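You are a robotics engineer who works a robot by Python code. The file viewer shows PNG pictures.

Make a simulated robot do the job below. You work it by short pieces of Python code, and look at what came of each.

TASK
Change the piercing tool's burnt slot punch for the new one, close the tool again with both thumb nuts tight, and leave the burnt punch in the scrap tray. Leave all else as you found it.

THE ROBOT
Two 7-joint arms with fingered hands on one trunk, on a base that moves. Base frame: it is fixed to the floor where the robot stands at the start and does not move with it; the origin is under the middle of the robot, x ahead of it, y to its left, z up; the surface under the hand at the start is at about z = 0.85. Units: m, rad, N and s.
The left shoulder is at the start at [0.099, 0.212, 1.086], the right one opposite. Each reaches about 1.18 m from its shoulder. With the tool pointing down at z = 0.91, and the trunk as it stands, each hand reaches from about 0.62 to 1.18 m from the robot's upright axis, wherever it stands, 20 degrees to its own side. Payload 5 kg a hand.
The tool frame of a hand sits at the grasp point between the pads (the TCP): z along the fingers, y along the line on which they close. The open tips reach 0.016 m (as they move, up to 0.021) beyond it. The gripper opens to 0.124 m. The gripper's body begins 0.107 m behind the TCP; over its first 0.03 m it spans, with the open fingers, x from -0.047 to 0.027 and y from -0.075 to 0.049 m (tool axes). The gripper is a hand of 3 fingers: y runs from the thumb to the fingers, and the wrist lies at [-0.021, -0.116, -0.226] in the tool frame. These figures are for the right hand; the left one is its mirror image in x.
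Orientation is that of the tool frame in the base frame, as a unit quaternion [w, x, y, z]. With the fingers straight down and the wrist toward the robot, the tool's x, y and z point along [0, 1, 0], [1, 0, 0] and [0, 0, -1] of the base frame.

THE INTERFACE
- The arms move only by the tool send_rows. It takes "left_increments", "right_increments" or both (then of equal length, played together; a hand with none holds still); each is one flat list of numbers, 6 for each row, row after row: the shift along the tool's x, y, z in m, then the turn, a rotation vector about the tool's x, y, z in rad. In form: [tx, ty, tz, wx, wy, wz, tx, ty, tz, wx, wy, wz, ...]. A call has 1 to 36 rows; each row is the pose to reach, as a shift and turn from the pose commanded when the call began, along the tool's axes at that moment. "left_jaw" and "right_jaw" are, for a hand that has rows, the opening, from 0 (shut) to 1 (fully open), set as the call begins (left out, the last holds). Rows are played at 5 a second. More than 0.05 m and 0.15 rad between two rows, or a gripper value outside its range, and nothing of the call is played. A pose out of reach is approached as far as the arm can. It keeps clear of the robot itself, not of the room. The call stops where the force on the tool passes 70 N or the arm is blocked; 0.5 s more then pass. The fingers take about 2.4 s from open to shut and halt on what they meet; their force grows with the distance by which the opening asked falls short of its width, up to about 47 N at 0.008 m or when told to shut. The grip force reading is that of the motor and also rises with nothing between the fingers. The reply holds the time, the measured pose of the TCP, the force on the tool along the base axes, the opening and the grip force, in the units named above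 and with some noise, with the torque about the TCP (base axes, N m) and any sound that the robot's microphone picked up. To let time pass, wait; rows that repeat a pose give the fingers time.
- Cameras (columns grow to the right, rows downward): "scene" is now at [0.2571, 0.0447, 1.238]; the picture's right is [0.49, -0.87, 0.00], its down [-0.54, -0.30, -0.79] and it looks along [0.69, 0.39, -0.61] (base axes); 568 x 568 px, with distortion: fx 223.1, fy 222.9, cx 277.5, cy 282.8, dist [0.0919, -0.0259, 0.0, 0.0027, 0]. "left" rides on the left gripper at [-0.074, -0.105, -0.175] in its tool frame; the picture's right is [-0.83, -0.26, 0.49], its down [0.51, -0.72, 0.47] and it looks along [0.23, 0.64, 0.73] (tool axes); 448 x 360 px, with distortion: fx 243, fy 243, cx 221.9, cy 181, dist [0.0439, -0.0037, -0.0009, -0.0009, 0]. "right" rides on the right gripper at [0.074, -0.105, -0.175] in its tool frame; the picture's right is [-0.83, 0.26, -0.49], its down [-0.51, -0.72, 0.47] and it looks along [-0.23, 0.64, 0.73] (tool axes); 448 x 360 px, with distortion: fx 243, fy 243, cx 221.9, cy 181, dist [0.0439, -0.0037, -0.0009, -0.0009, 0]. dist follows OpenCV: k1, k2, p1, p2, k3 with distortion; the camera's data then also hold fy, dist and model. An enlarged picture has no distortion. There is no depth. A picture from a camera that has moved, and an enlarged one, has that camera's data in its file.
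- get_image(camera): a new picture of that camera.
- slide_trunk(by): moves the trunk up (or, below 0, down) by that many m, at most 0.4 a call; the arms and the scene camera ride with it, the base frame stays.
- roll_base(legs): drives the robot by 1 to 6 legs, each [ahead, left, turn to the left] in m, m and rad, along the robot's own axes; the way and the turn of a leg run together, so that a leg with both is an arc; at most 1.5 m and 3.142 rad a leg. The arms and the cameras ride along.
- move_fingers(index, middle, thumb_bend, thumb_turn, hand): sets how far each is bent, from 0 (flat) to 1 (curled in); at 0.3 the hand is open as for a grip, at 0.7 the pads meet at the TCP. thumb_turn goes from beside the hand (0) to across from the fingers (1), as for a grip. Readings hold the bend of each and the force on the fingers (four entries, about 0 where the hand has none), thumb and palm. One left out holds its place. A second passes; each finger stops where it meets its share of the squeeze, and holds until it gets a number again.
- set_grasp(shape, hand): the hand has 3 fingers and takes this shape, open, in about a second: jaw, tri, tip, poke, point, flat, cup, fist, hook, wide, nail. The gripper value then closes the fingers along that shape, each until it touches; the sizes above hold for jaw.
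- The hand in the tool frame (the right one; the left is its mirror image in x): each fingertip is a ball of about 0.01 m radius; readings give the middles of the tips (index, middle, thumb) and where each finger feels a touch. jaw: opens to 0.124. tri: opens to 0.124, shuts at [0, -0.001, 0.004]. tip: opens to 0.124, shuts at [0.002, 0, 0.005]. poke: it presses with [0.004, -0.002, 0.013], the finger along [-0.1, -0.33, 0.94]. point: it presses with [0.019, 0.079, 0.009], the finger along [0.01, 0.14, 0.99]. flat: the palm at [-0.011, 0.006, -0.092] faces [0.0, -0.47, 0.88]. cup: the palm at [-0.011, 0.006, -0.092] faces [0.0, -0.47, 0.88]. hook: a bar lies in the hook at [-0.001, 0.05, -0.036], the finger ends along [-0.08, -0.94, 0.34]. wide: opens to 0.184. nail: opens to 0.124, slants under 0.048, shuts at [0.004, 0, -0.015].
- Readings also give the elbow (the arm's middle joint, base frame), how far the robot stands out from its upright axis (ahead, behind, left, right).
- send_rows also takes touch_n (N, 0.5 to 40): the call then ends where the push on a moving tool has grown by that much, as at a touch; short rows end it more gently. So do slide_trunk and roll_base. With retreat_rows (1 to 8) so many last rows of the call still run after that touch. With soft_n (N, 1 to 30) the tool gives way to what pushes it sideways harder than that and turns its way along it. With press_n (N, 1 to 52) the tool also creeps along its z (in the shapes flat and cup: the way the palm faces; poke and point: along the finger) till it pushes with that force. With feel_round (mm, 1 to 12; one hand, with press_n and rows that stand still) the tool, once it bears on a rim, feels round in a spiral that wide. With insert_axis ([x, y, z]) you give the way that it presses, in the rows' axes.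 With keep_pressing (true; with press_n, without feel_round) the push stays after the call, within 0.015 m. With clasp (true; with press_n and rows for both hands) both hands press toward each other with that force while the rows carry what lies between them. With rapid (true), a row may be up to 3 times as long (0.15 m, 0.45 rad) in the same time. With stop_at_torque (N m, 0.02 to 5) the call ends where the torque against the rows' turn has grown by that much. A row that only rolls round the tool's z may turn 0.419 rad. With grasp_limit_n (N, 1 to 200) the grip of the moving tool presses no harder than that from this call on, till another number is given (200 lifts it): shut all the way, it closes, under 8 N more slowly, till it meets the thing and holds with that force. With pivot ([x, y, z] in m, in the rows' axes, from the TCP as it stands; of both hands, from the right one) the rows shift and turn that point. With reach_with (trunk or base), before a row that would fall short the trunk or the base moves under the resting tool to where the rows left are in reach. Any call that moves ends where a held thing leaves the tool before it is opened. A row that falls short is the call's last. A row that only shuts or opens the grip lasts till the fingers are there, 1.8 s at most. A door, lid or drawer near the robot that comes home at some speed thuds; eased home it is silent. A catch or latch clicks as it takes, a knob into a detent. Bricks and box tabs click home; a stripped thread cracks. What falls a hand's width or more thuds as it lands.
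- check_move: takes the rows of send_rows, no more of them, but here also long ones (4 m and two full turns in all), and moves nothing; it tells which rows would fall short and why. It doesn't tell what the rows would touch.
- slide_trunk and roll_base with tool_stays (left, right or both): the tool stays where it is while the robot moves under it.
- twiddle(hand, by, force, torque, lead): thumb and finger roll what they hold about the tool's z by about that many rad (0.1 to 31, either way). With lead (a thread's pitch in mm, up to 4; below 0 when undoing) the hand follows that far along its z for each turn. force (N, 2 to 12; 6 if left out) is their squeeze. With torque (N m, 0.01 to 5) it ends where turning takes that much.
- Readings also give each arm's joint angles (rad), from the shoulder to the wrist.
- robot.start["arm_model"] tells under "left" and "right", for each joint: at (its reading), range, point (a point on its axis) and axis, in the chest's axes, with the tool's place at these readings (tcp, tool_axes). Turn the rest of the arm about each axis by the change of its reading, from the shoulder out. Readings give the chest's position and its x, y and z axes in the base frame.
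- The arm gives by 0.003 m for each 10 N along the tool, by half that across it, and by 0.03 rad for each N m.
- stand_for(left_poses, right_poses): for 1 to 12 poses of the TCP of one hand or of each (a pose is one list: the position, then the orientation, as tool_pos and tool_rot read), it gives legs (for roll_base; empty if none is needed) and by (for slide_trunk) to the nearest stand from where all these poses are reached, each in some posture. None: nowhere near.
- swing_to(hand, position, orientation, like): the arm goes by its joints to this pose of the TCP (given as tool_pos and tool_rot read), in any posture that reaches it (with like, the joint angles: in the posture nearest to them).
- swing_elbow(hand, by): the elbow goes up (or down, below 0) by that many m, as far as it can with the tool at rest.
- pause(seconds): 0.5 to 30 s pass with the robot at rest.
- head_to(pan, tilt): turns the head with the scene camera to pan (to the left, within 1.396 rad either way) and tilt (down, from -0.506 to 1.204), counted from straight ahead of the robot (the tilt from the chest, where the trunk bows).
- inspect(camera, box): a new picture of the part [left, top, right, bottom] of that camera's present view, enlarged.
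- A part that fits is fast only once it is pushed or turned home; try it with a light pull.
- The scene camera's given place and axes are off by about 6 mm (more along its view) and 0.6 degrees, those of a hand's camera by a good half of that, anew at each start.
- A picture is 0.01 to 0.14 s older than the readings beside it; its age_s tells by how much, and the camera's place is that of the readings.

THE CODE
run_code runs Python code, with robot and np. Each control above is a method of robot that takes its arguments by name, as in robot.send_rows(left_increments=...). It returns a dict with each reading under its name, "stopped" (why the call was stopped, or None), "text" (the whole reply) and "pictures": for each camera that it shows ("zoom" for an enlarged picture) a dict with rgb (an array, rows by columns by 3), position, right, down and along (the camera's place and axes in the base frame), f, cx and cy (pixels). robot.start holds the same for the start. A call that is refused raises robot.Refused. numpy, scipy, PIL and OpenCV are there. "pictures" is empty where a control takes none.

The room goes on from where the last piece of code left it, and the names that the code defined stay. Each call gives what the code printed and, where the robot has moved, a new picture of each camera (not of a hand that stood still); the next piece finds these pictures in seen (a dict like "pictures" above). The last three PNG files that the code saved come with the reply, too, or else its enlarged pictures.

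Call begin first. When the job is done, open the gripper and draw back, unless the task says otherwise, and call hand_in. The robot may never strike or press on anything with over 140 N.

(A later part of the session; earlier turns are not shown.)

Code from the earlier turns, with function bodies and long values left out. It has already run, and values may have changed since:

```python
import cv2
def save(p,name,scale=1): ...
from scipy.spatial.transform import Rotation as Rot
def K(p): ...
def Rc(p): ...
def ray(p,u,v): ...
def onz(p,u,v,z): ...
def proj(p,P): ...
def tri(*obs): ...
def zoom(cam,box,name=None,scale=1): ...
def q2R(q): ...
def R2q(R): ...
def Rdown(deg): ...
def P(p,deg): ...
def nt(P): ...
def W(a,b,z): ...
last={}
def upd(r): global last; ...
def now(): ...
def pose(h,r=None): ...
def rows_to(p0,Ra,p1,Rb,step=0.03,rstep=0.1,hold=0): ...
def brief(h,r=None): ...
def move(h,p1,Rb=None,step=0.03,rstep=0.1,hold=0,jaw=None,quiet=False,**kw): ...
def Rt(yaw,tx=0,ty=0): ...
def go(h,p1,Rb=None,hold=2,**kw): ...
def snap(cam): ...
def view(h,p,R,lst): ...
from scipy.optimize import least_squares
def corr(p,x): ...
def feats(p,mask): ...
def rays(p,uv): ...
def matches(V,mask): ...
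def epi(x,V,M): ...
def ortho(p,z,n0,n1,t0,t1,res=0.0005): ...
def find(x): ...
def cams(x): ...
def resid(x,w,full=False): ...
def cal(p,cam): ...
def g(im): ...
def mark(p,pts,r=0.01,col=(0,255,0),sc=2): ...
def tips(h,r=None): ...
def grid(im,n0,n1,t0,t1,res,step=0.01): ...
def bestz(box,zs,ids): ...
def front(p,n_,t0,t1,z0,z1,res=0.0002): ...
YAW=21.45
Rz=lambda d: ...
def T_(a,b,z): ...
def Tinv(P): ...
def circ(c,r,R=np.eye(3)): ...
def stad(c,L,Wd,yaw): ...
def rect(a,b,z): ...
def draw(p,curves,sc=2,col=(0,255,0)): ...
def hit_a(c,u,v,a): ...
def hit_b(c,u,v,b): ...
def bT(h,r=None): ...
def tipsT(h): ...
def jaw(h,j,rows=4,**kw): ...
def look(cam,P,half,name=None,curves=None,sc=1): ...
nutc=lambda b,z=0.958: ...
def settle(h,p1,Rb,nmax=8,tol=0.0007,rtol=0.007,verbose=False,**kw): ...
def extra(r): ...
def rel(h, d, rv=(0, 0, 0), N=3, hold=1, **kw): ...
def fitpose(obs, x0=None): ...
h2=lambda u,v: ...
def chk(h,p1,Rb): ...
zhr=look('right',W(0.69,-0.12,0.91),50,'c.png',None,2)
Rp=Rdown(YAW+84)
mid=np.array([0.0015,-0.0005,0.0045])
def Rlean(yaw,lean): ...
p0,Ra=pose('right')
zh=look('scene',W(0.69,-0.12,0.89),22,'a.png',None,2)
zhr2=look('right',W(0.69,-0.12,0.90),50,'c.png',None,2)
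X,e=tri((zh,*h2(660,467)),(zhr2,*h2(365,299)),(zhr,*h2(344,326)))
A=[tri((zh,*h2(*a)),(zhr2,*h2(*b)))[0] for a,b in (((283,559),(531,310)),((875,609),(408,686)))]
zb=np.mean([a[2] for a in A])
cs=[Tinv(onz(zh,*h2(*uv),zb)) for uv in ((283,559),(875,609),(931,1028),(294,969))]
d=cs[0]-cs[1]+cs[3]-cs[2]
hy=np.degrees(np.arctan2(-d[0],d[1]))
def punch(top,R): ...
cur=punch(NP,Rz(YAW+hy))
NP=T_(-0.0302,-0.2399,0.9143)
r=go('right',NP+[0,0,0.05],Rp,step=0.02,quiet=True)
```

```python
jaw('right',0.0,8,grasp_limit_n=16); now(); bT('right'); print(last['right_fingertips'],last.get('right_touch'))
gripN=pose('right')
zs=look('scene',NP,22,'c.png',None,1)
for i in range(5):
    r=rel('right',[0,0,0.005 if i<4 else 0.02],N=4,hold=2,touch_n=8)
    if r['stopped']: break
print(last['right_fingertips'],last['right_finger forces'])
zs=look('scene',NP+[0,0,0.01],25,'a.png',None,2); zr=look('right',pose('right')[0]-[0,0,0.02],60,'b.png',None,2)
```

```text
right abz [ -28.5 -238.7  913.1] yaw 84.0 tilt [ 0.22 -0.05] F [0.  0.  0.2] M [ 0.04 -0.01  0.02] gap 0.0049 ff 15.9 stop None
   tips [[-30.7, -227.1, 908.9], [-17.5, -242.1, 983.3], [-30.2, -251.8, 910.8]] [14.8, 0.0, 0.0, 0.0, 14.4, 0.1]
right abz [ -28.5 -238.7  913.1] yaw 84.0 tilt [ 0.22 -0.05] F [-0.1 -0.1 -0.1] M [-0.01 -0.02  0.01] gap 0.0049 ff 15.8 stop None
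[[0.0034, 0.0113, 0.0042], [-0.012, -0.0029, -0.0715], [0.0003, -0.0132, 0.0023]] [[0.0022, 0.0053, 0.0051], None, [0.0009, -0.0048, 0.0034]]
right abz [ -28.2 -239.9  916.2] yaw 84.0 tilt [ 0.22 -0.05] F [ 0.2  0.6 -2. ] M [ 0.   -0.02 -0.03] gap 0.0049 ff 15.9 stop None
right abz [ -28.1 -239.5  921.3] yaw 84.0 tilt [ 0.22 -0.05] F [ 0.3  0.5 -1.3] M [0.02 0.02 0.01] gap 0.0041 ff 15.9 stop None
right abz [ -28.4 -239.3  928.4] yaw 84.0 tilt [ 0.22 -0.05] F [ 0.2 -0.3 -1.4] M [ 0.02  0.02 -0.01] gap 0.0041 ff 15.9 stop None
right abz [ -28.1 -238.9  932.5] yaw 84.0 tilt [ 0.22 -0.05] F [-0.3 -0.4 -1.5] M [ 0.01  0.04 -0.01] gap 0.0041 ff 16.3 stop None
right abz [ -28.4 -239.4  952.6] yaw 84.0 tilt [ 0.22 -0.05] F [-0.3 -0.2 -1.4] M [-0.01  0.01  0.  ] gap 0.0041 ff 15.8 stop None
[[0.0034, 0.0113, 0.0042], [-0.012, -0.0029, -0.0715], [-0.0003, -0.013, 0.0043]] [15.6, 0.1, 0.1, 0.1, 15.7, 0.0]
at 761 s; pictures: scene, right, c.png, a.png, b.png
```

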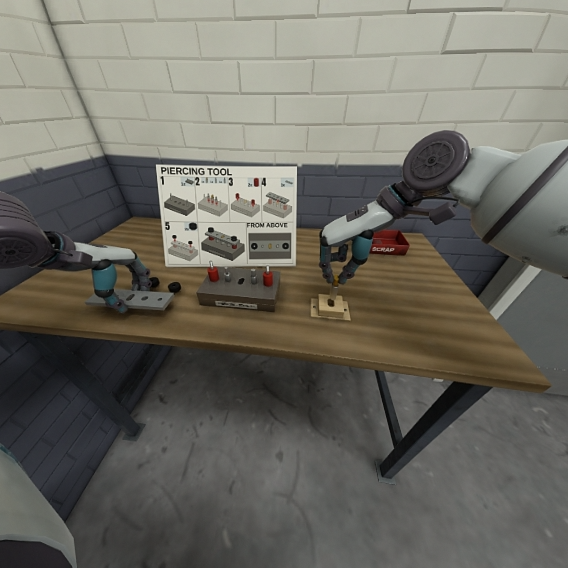

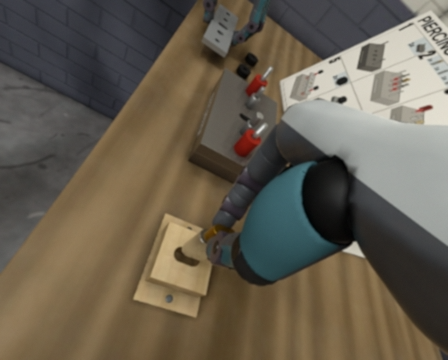

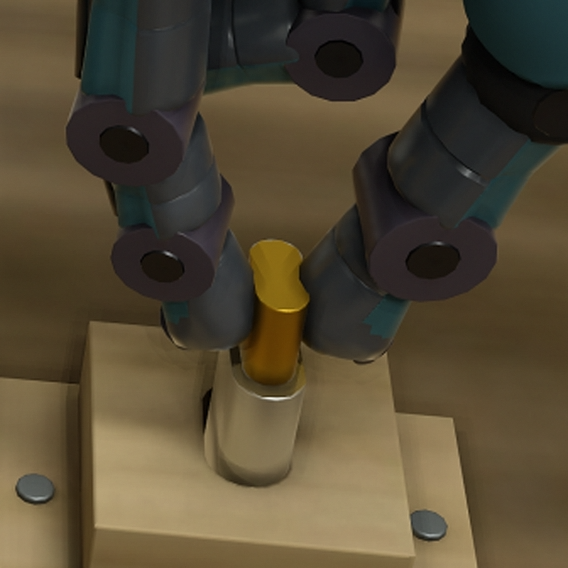

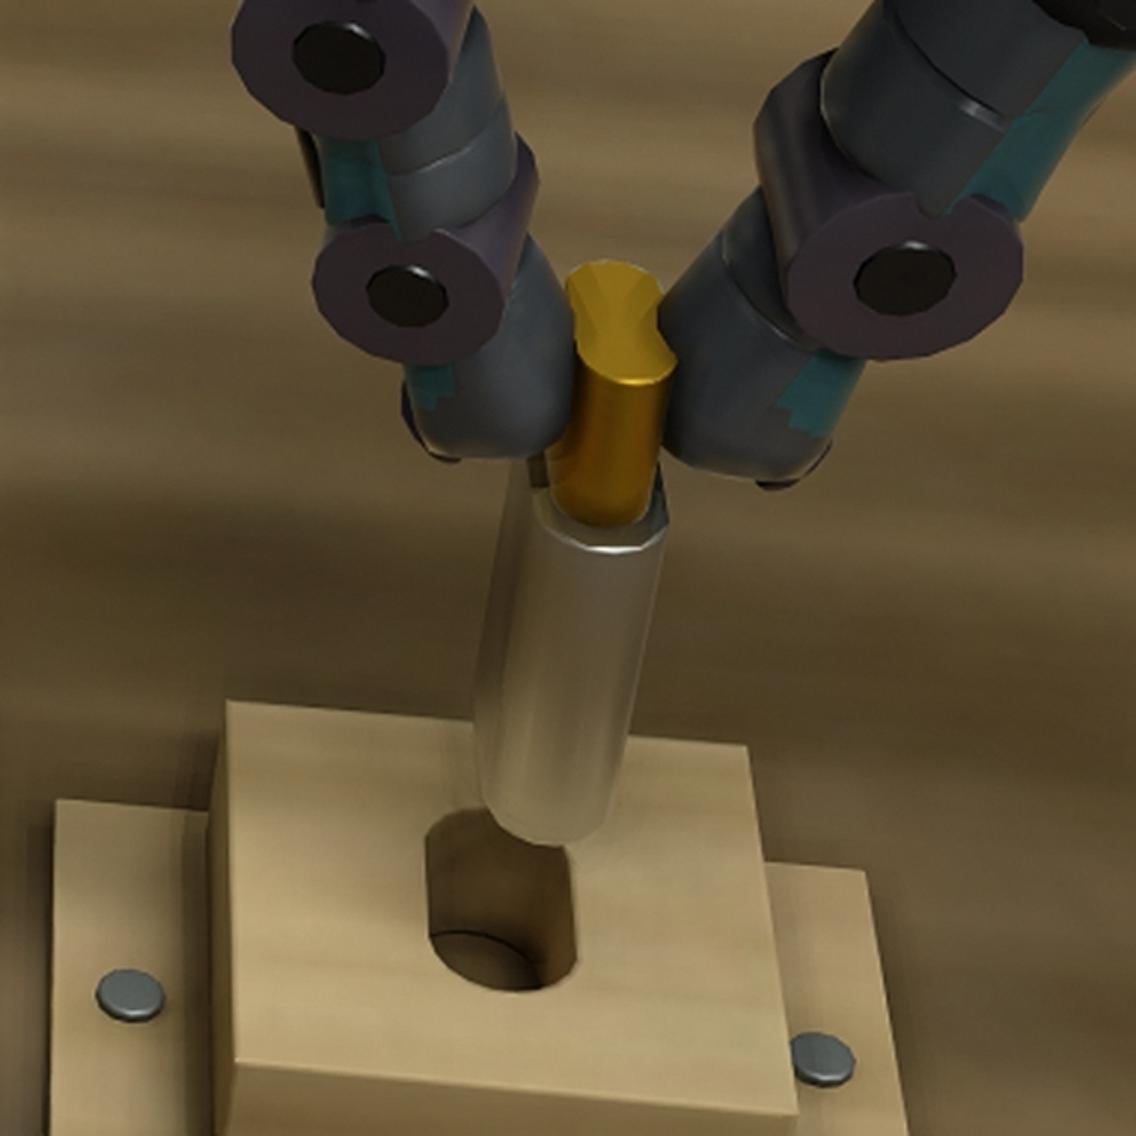

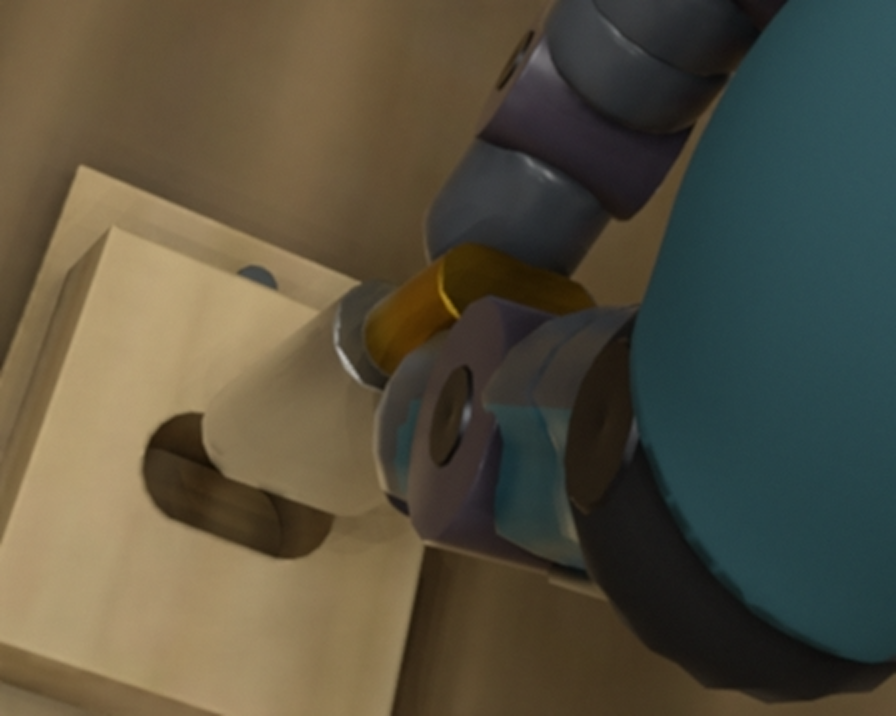

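```python
p0,Ra=pose('right')
r=go('right',p0+[0,0,0.085],step=0.015,quiet=True); bT('right')
r=go('right',T_(0.0015,0.001,1.035),Rp,step=0.02,quiet=True); bT('right')
settle('right',T_(0.0015,0.001,0.965),Rp,step=0.008,touch_n=3); print(tipsT('right'))
sock=[stad(T_(0,0,0.8955),0.028,0.0155,YAW)]
zs=look('scene',T_(0,0,0.925),22,'a.png',sock,2); zr=look('right',T_(0,0,0.925),55,'b.png',sock,2); bT('left')
```

```text
right abz [ -28.3 -238.9 1036.2] yaw 84.0 tilt [ 0.22 -0.05] F [-0.  -0.2 -0.7] M [ 0.01 -0.04 -0.01] gap 0.0037 ff 16.2 stop None
right abz [   3.4    1.2 1035.3] yaw 84.0 tilt [ 0.22 -0.05] F [ 0.   0.6 -1.2] M [0.04 0.02 0.03] gap 0.0035 ff 15.6 stop None
[6] right abz [  1.3   1.5 964.9] yaw 84.1 tilt [ 0.08 -0.14] F [-0.2  0.  -1.5] M [-0.02 -0.01 -0.03] gap 0.0044 ff 16.1 stop None
[[-0.7, 13.0, 959.0], [12.8, -2.5, 1036.4], [-0.2, -11.7, 961.8]]
left abz [-88.9 250.3 889.1] yaw -0.3 tilt [-0.16  0.44] F [ 0.1  0.5 -6.9] M [-0.01  0.03 -0.01] gap 0.0413 ff 29.3 stop None
at 778 s; pictures: scene, right, a.png, b.png
```

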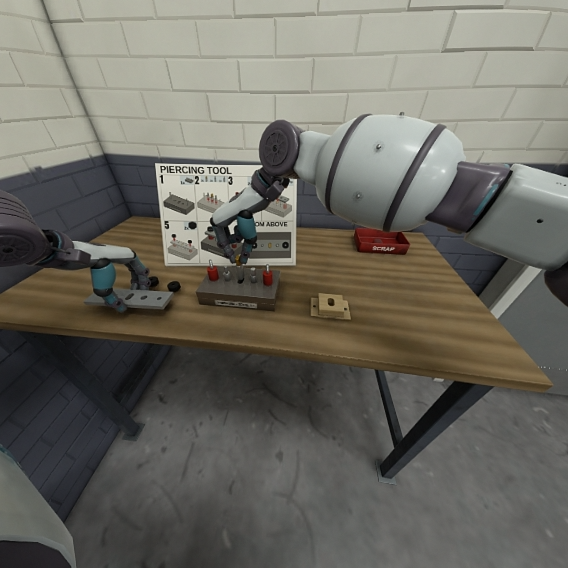

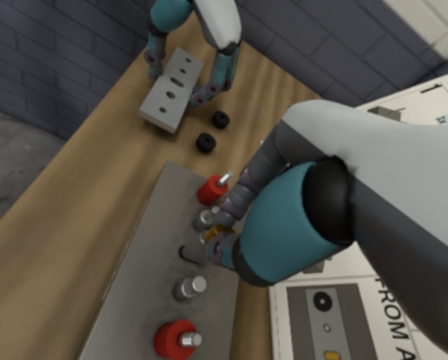

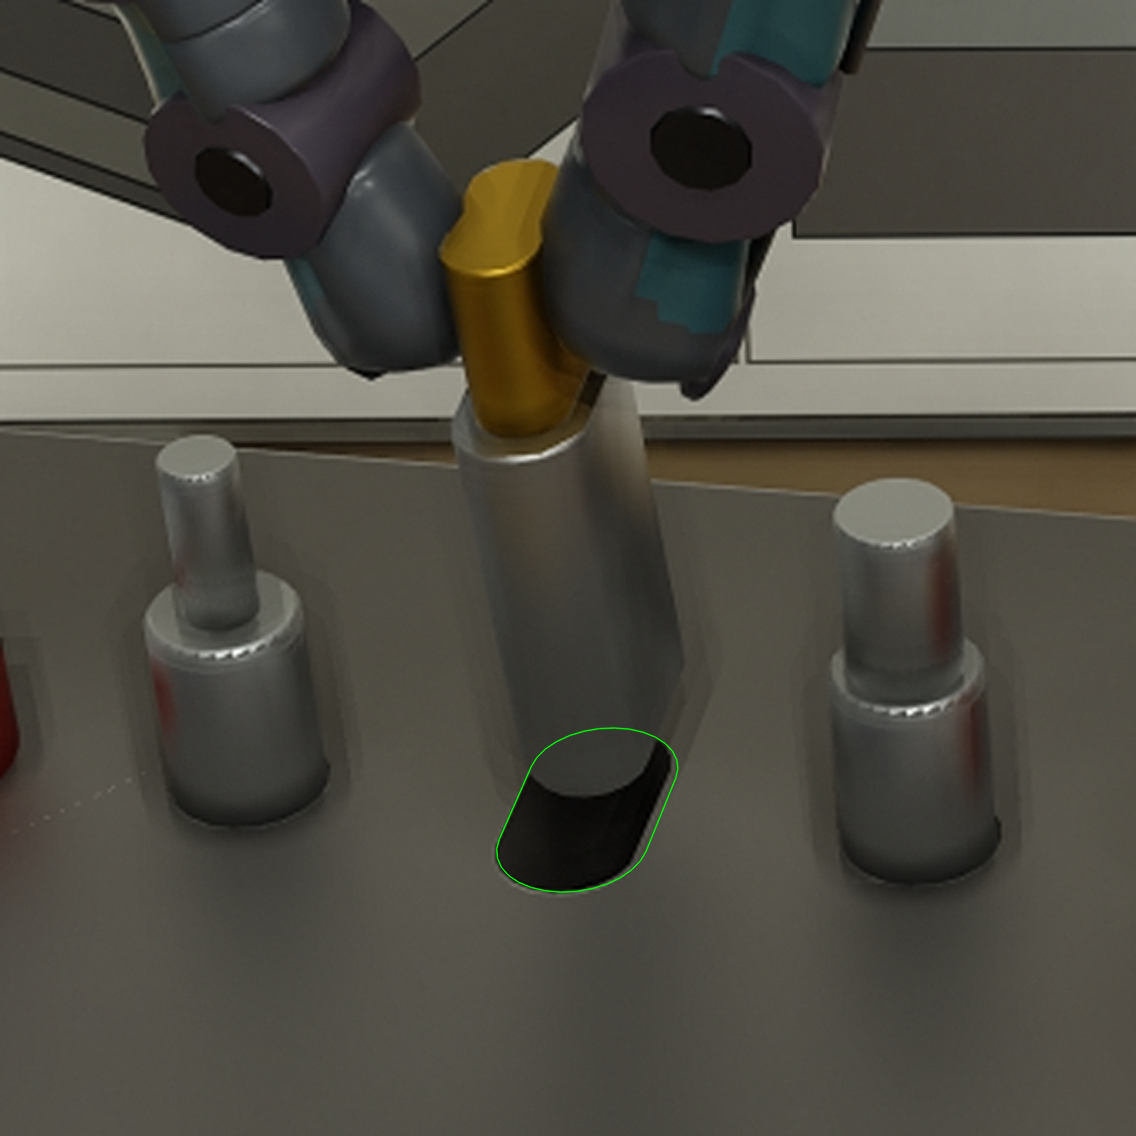

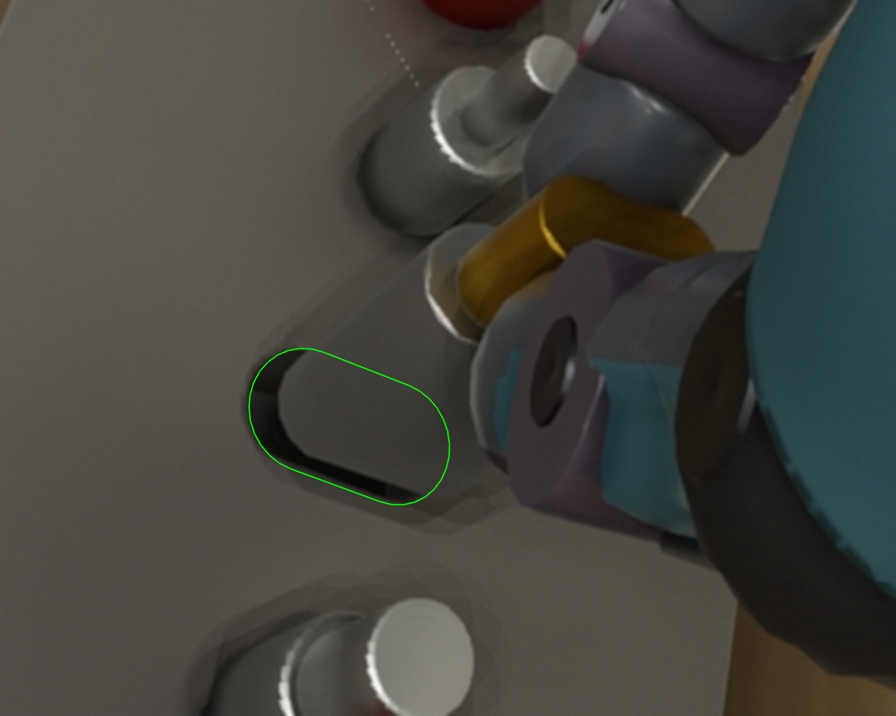

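```python
def pdist(poly,pts):
    a=poly[:-1];b=poly[1:];d=b-a;out=[]
    for q in pts:
        s=np.clip(((q-a)*d).sum(1)/np.maximum((d*d).sum(1),1e-12),0,1); e=q-(a+s[:,None]*d); k=np.argmin((e*e).sum(1))
        out.append(np.linalg.norm(e[k])*np.sign(d[k,0]*e[k,1]-d[k,1]*e[k,0]))
    return np.array(out)
def hull(uv):
    h=cv2.convexHull(uv.astype(np.float32),returnPoints=False)[:,0]; return uv[np.r_[h,h[0]]]
def pmodel(x,D):
    R=Rz(YAW)@Rot.from_rotvec(x[3:6]).as_matrix(); f=T_(*x[:3]); u=R[:,2]
    return dict(foot=stad(f,D[0],D[1],R),sh=stad(f+u*D[4],D[0],D[1],R),tb=stad(f+u*D[4],D[2],D[3],R),top=stad(f+u*D[5],D[2],D[3],R))
def pfit(obs,x0,D0=np.array([0.0265,0.014,0.021,0.0095,0.041,0.060])):
    def f(x):
        m=pmodel(x,x[6:]); r_=[]
        for p,kind,pts in obs:
            pts=np.array(pts,float)/2-.25
            poly=hull(proj(p,np.vstack([m['foot'],m['sh']]))) if kind=='shank' else hull(proj(p,np.vstack([m['tb'],m['top']]))) if kind=='tip' else proj(p,m[kind])
            r_.append(pdist(poly,pts))
        return np.r_[np.concatenate(r_),(x[6:]-D0)/0.0004]
    s=least_squares(f,np.r_[x0,D0],x_scale=[.001]*3+[.02]*3+[.001]*6,diff_step=None,loss='soft_l1')
    print('foot',(s.x[:3]*1000).round(1),'rot',np.degrees(s.x[3:6]).round(1),'dims',(s.x[6:]*1000).round(1),'rms',np.sqrt(np.mean(s.fun**2)).round(2)); return s.x
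obs=[(zs,'shank',[(455,440),(480,570),(505,690),(525,770),(550,790),(585,797),(620,790),(645,770),(665,720),(683,670),(660,520),(640,410)]),
(zs,'sh',[(460,447),(485,460),(520,459),(560,447)]),(zs,'top',[(443,260),(475,276),(510,271),(480,172),(520,159),(550,163)]),(zs,'tip',[(449,300),(470,400)]),
(zr,'shank',[(420,255),(360,305),(305,352),(283,385),(279,405),(288,432),(305,452),(340,467),(390,486)]),(zr,'sh',[(426,275),(431,302),(454,333),(438,240),(470,224)]),(zr,'top',[(542,215),(547,195),(575,176),(555,247),(640,200),(690,220),(712,245)])]
xq=pfit(obs,np.array([0,-0.003,0.906,-0.06,0,0]))
m=pmodel(xq,xq[6:]); save(np.hstack([draw(zs,list(m.values()),2)[120:920,350:800],np.pad(draw(zr,list(m.values()),2)[:,200:800],((0,84),(0,0),(0,0)))]),'a.png')
```

```text
foot [ -0.3  -3.1 908.1] rot [-3.4 -0.3  1.4] dims [27.4 13.8 20.8  9.7 40.8 59.9] rms 0.83
at 778 s; pictures: a.png
```

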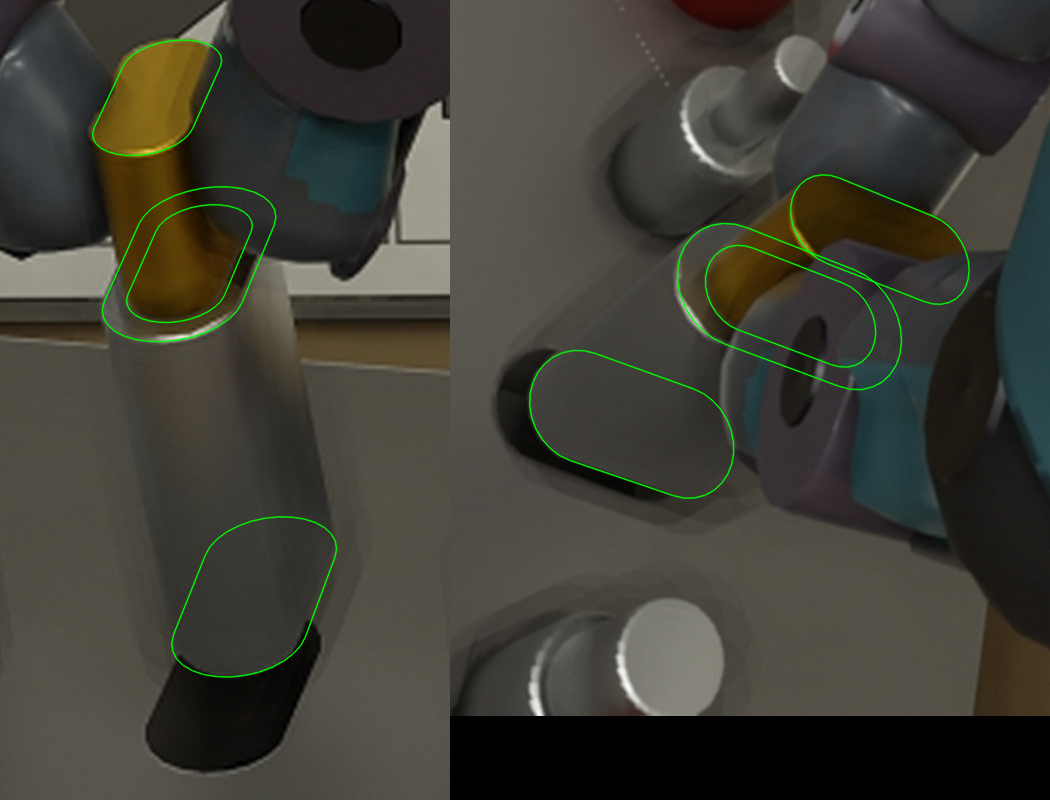

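```python
now(); p0,Ra=pose('right')
Rpun=Rz(YAW)@Rot.from_rotvec(xq[3:6]).as_matrix(); fpun=T_(*xq[:3])
inR=Ra.T@Rpun; inP=Ra.T@(fpun-p0)
def handfor(foot,Robj,inR,inP):
    Rh=Robj@inR.T; return foot-Rh@inP,Rh
p1,R1=handfor(T_(-0.0002,0.0003,0.8995),Rz(YAW),inR,inP); print(Tinv(p1))
settle('right',p1,R1,step=0.003,touch_n=2.5,tol=0.0006)
p0,Ra=pose('right'); xe=np.r_[Tinv(p0+Ra@inP),Rot.from_matrix(Rz(YAW).T@Ra@inR).as_rotvec()]; print(xe[:3]*1000,np.degrees(xe[3:]))
m=pmodel(xe,xq[6:])
zs=look('scene',T_(0,0,0.92),20,'a.png',[m['sh'],m['top']],2); zr=look('right',T_(0,0,0.92),50,'b.png',[m['sh'],m['top']],2)
```

```text
[0.0018 0.0014 0.9565]
[2] right abz [  2.    1.3 956.6] yaw 82.9 tilt [-0.46  3.31] F [-0.2 -0.  -1.6] M [ 0.02 -0.01 -0.01] gap 0.0042 ff 16.1 stop None
[ -0.1343   0.1489 899.654 ] [0.0132 0.2226 0.2168]
at 782 s; pictures: scene, right, a.png, b.png
```

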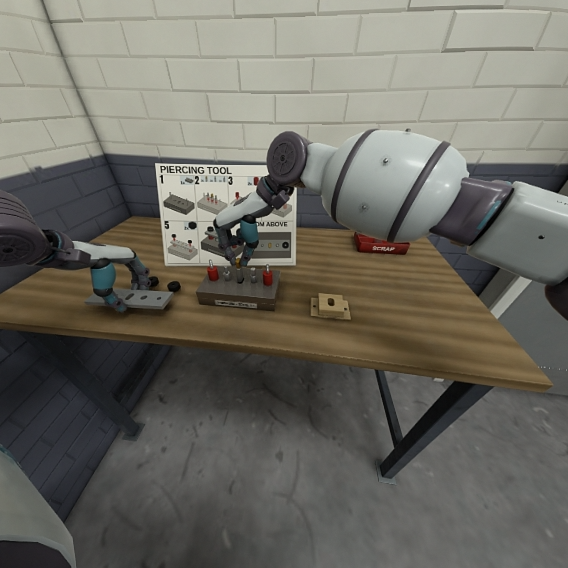

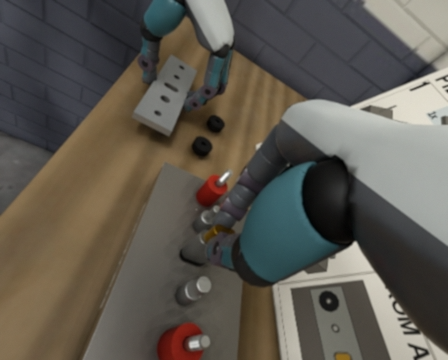

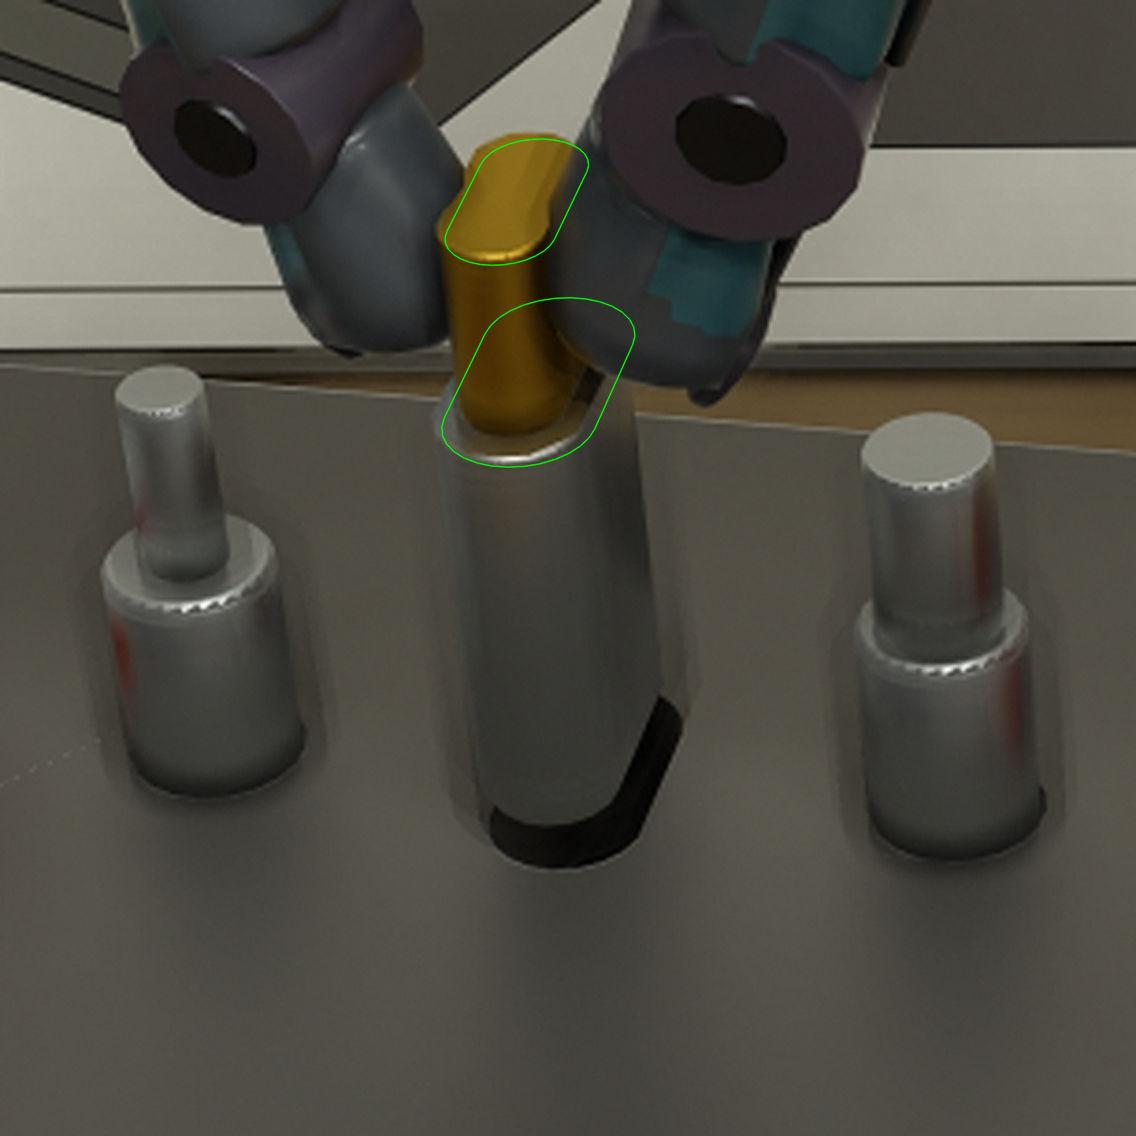

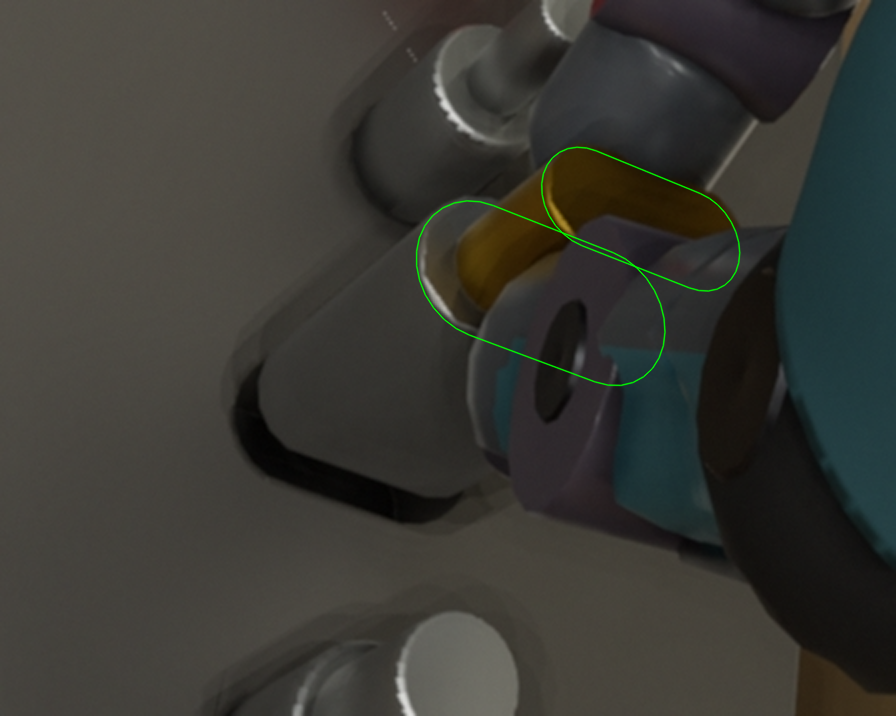

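```python
r=rel('right',[0,-0.0006,-0.002],N=3,hold=1,touch_n=3)
r=rel('right',[0,0,-0.008],N=10,hold=1,touch_n=3); now(); bT('right'); print(last['right_fingertips'])
zs=look('scene',T_(0,0,0.92),20,'a.png',None,2); zr=look('right',T_(0,0,0.92),50,'b.png',None,2)
```

```text
right abz [  1.9  -0.7 955. ] yaw 82.9 tilt [-0.46  3.31] F [ 0.3 -0.  -1.4] M [-0.01  0.    0.  ] gap 0.0042 ff 16.1 stop None
right abz [  2.5   1.3 947.6] yaw 82.9 tilt [-0.46  3.31] F [ 0.2  0.1 -0.9] M [-0.   -0.03  0.  ] gap 0.0042 ff 16.3 stop None
right abz [  2.5   1.2 947.6] yaw 82.9 tilt [-0.46  3.31] F [ 0.2 -0.2 -1.2] M [ 0.02 -0.03  0.01] gap 0.0042 ff 16.3 stop None
[[0.0032, 0.0113, 0.0059], [-0.012, -0.0029, -0.0715], [0.0001, -0.0132, 0.0031]]
at 786 s; pictures: scene, right, a.png, b.png
```

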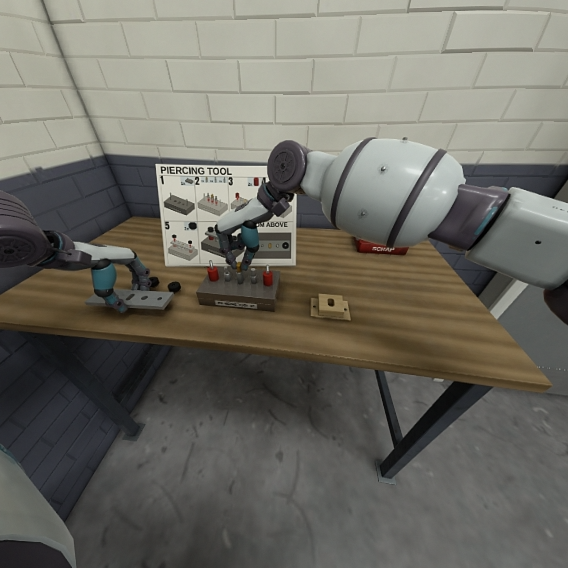

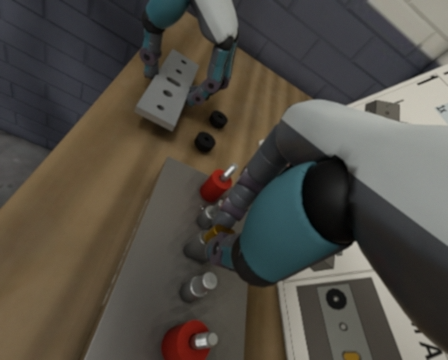

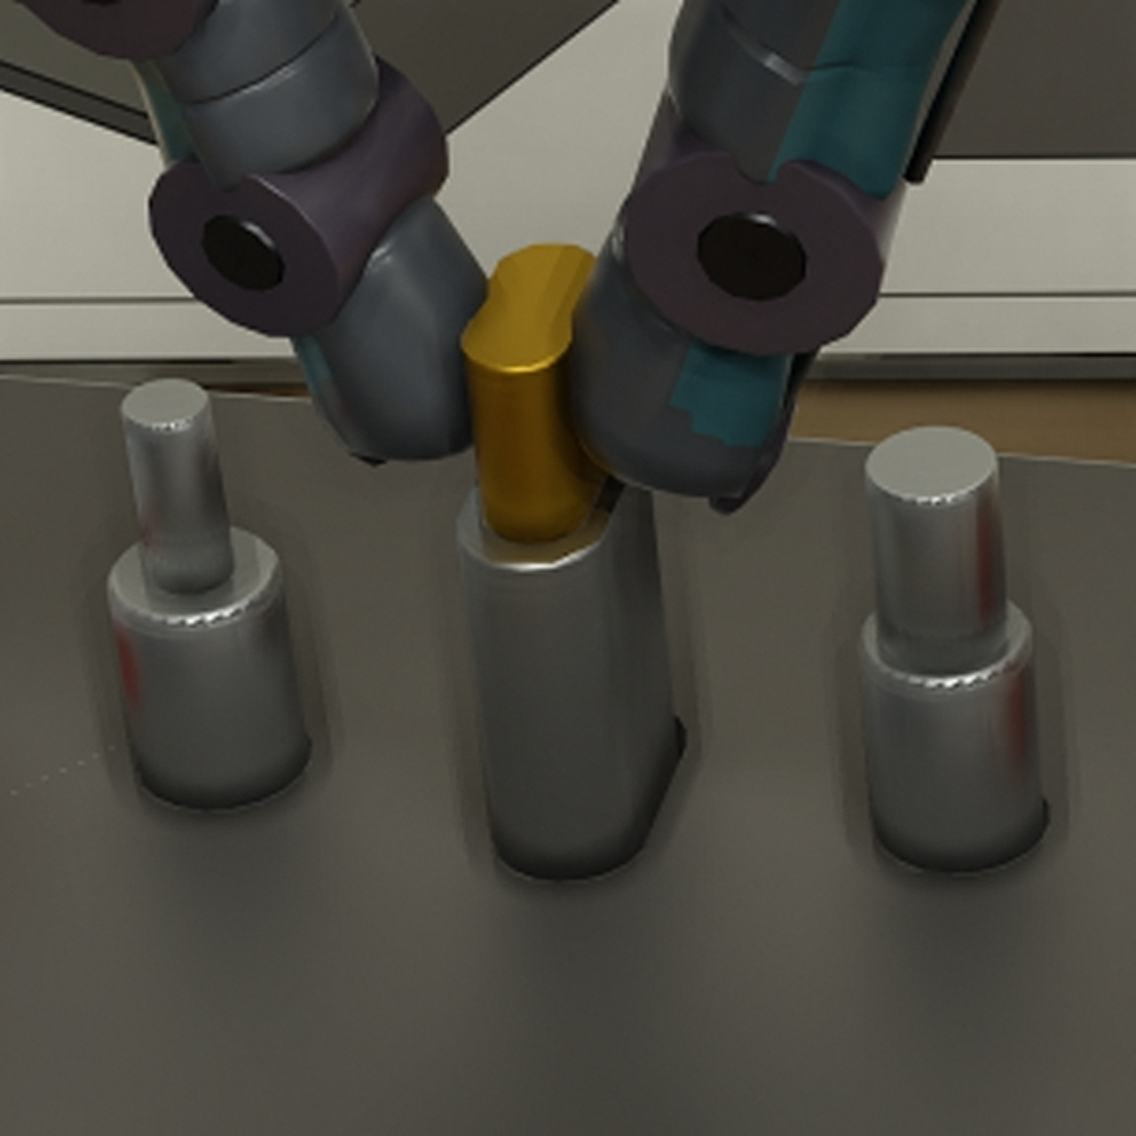

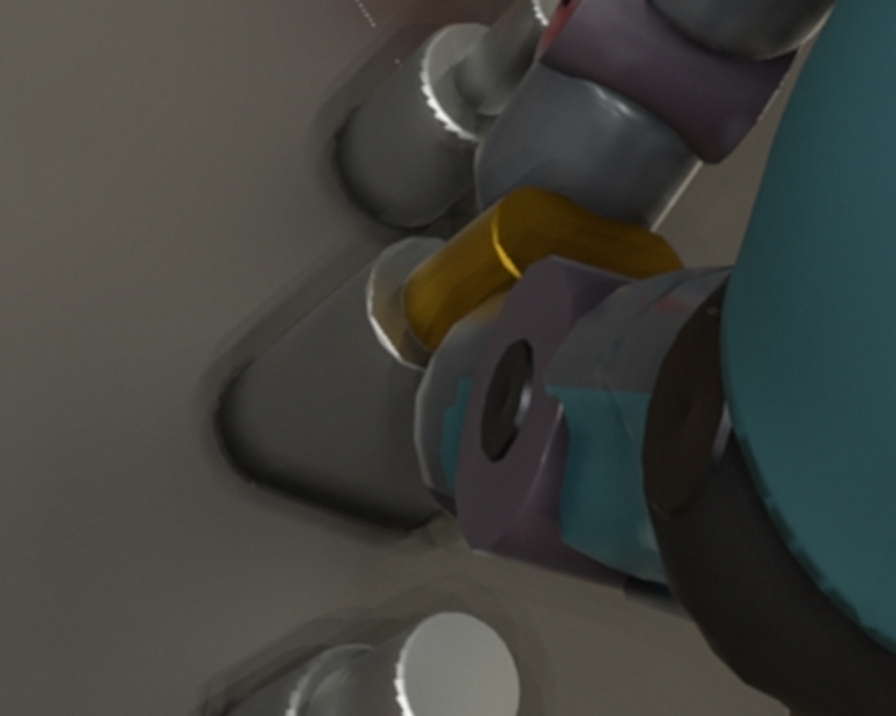

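```python
r=rel('right',[0,0,-0.008],N=8,hold=1,touch_n=4)
if not r['stopped']: r=rel('right',[0,0,-0.010],N=14,hold=1,touch_n=5)
now(); bT('right'); print(last['right_fingertips'],last['right_finger forces'])
seat=[stad(T_(0,0,0.936),0.021,0.0097,YAW),stad(T_(0,0,0.917),0.0274,0.014,YAW),circ(T_(0,0.036,0.936),0.004),circ(T_(0,-0.036,0.936),0.006)]
zs=look('scene',T_(0,0,0.92),20,'a.png',seat,2); zr=look('right',T_(0,0,0.92),50,'b.png',None,2)
```

```text
right abz [  1.6   1.4 938.6] yaw 82.9 tilt [-0.46  3.31] F [ 1.1 -0.7 -1.8] M [-0.02  0.01  0.02] gap 0.0045 ff 16.0 stop None
right abz [  1.7   2.3 933.9] yaw 82.9 tilt [-0.46  3.31] F [-0.5 -0.4 -0.3] M [-0.01 -0.05 -0.02] gap 0.0045 ff 16.1 stop stopped in row 13 (right hand): the force on the tool changed by as much as was asked; the commanded pose now lies on the row's line, as far along as the tool got
  > stopped in row 13 (right hand): the force on the tool changed by as much as was asked; the commanded pose now lies on the row's line, as far along as the tool got
right abz [  1.5  -0.7 933.9] yaw 82.9 tilt [-0.46  3.31] F [-0.  -0.1  0.2] M [-0.01  0.   -0.01] gap 0.0036 ff 16.2 stop None
[[0.0032, 0.0113, 0.0059], [-0.012, -0.0029, -0.0715], [0.0009, -0.0137, 0.0039]] [15.0, 0.0, 0.0, 0.0, 14.8, 0.0]
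at 792 s; pictures: scene, right, a.png, b.png
```

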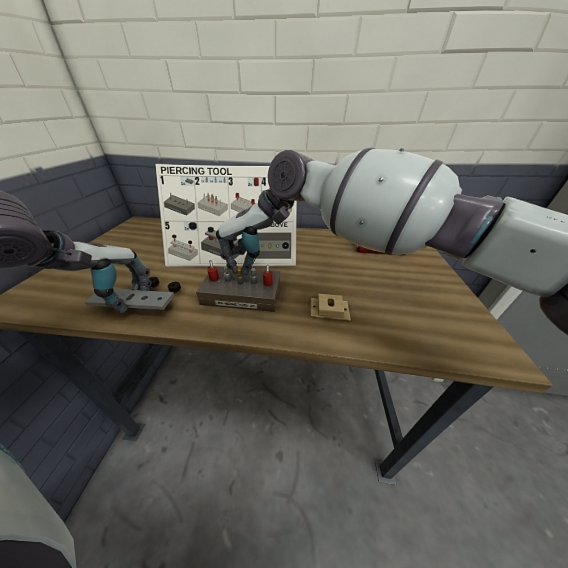

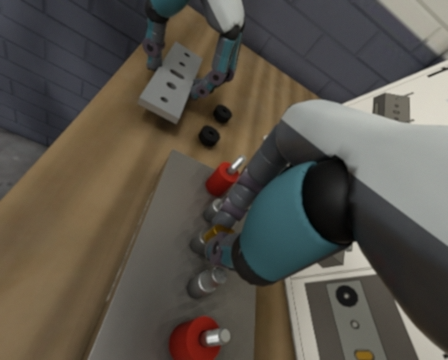

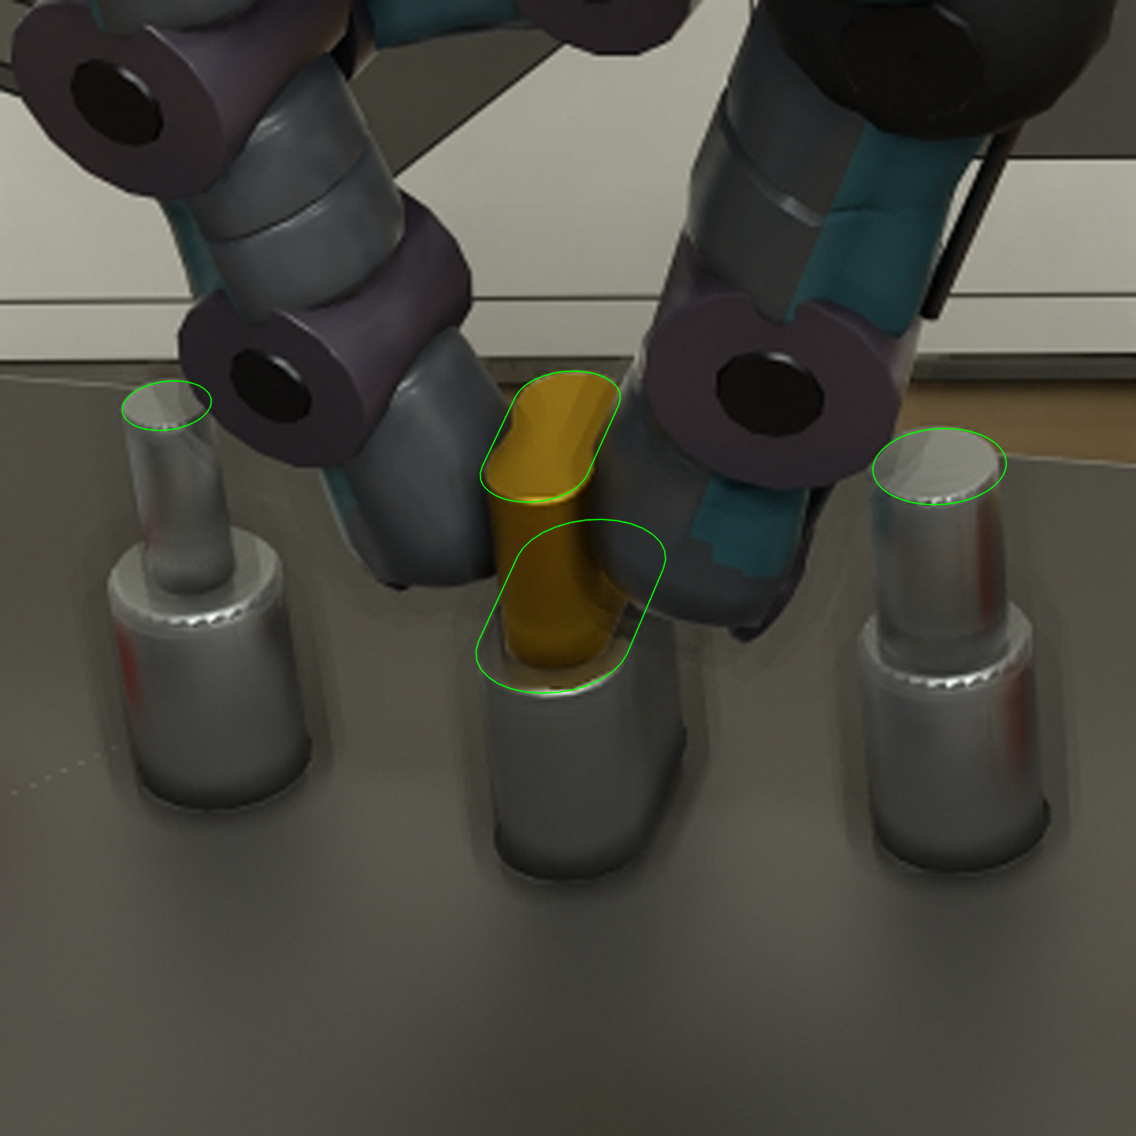

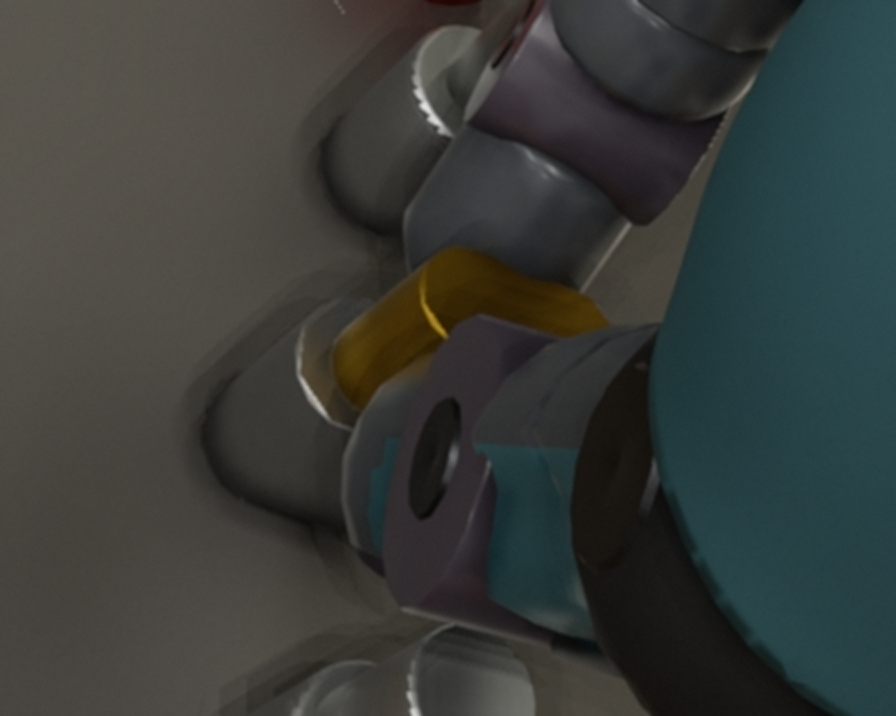

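```python
r=rel('right',[0,0,-0.003],N=6,hold=1,touch_n=6)
r=rel('right',[0,0.0005,0.0005],N=1,hold=1)
jaw('right',0.105,6)
r=rel('right',[0,0,0.012],N=6,hold=1,touch_n=5)
r=rel('right',[0,0,0.05],N=6,hold=1)
zs=look('scene',T_(0,0,0.92),20,'a.png',seat,2)
r=go('right',T_(0,-0.12,1.02),Rdown(YAW+30),step=0.02,quiet=True); now()
zr=look('right',T_(0,0,0.93),90,'b.png',seat,2)
```

```text
right abz [  2.   -0.4 933.6] yaw 82.4 tilt [-0.42  3.42] F [-1.   0.6  4.4] M [0.01 0.02 0.02] gap 0.0036 ff 16.5 stop None
right abz [  2.1  -0.4 933.5] yaw 82.4 tilt [-0.42  3.42] F [-1.   0.3  4.7] M [-0.01  0.03 -0.05] gap 0.0036 ff 16.0 stop None
right abz [  3.4   1.6 934. ] yaw 82.4 tilt [-0.53  3.45] F [-0.2  0.4  0.4] M [-0.06 -0.01  0.05] gap 0.0144 ff 0.0 stop None
   tips [[2.2, 18.3, 930.8], [15.5, -7.1, 1005.0], [1.2, -14.9, 929.0]] [0.1, 0.0, 0.0, 0.0, 1.6, 0.0]
right abz [  1.7   1.4 940.9] yaw 82.4 tilt [-0.53  3.45] F [ 0.7 -0.3 -0.2] M [-0.03 -0.02  0.01] gap 0.0126 ff 0.1 stop None
right abz [  2.3   0.8 991. ] yaw 82.4 tilt [-0.53  3.45] F [ 0.6  0.1 -0.5] M [0.03 0.01 0.01] gap 0.0127 ff 0.1 stop None
at 804 s; pictures: scene, right, a.png, b.png
```

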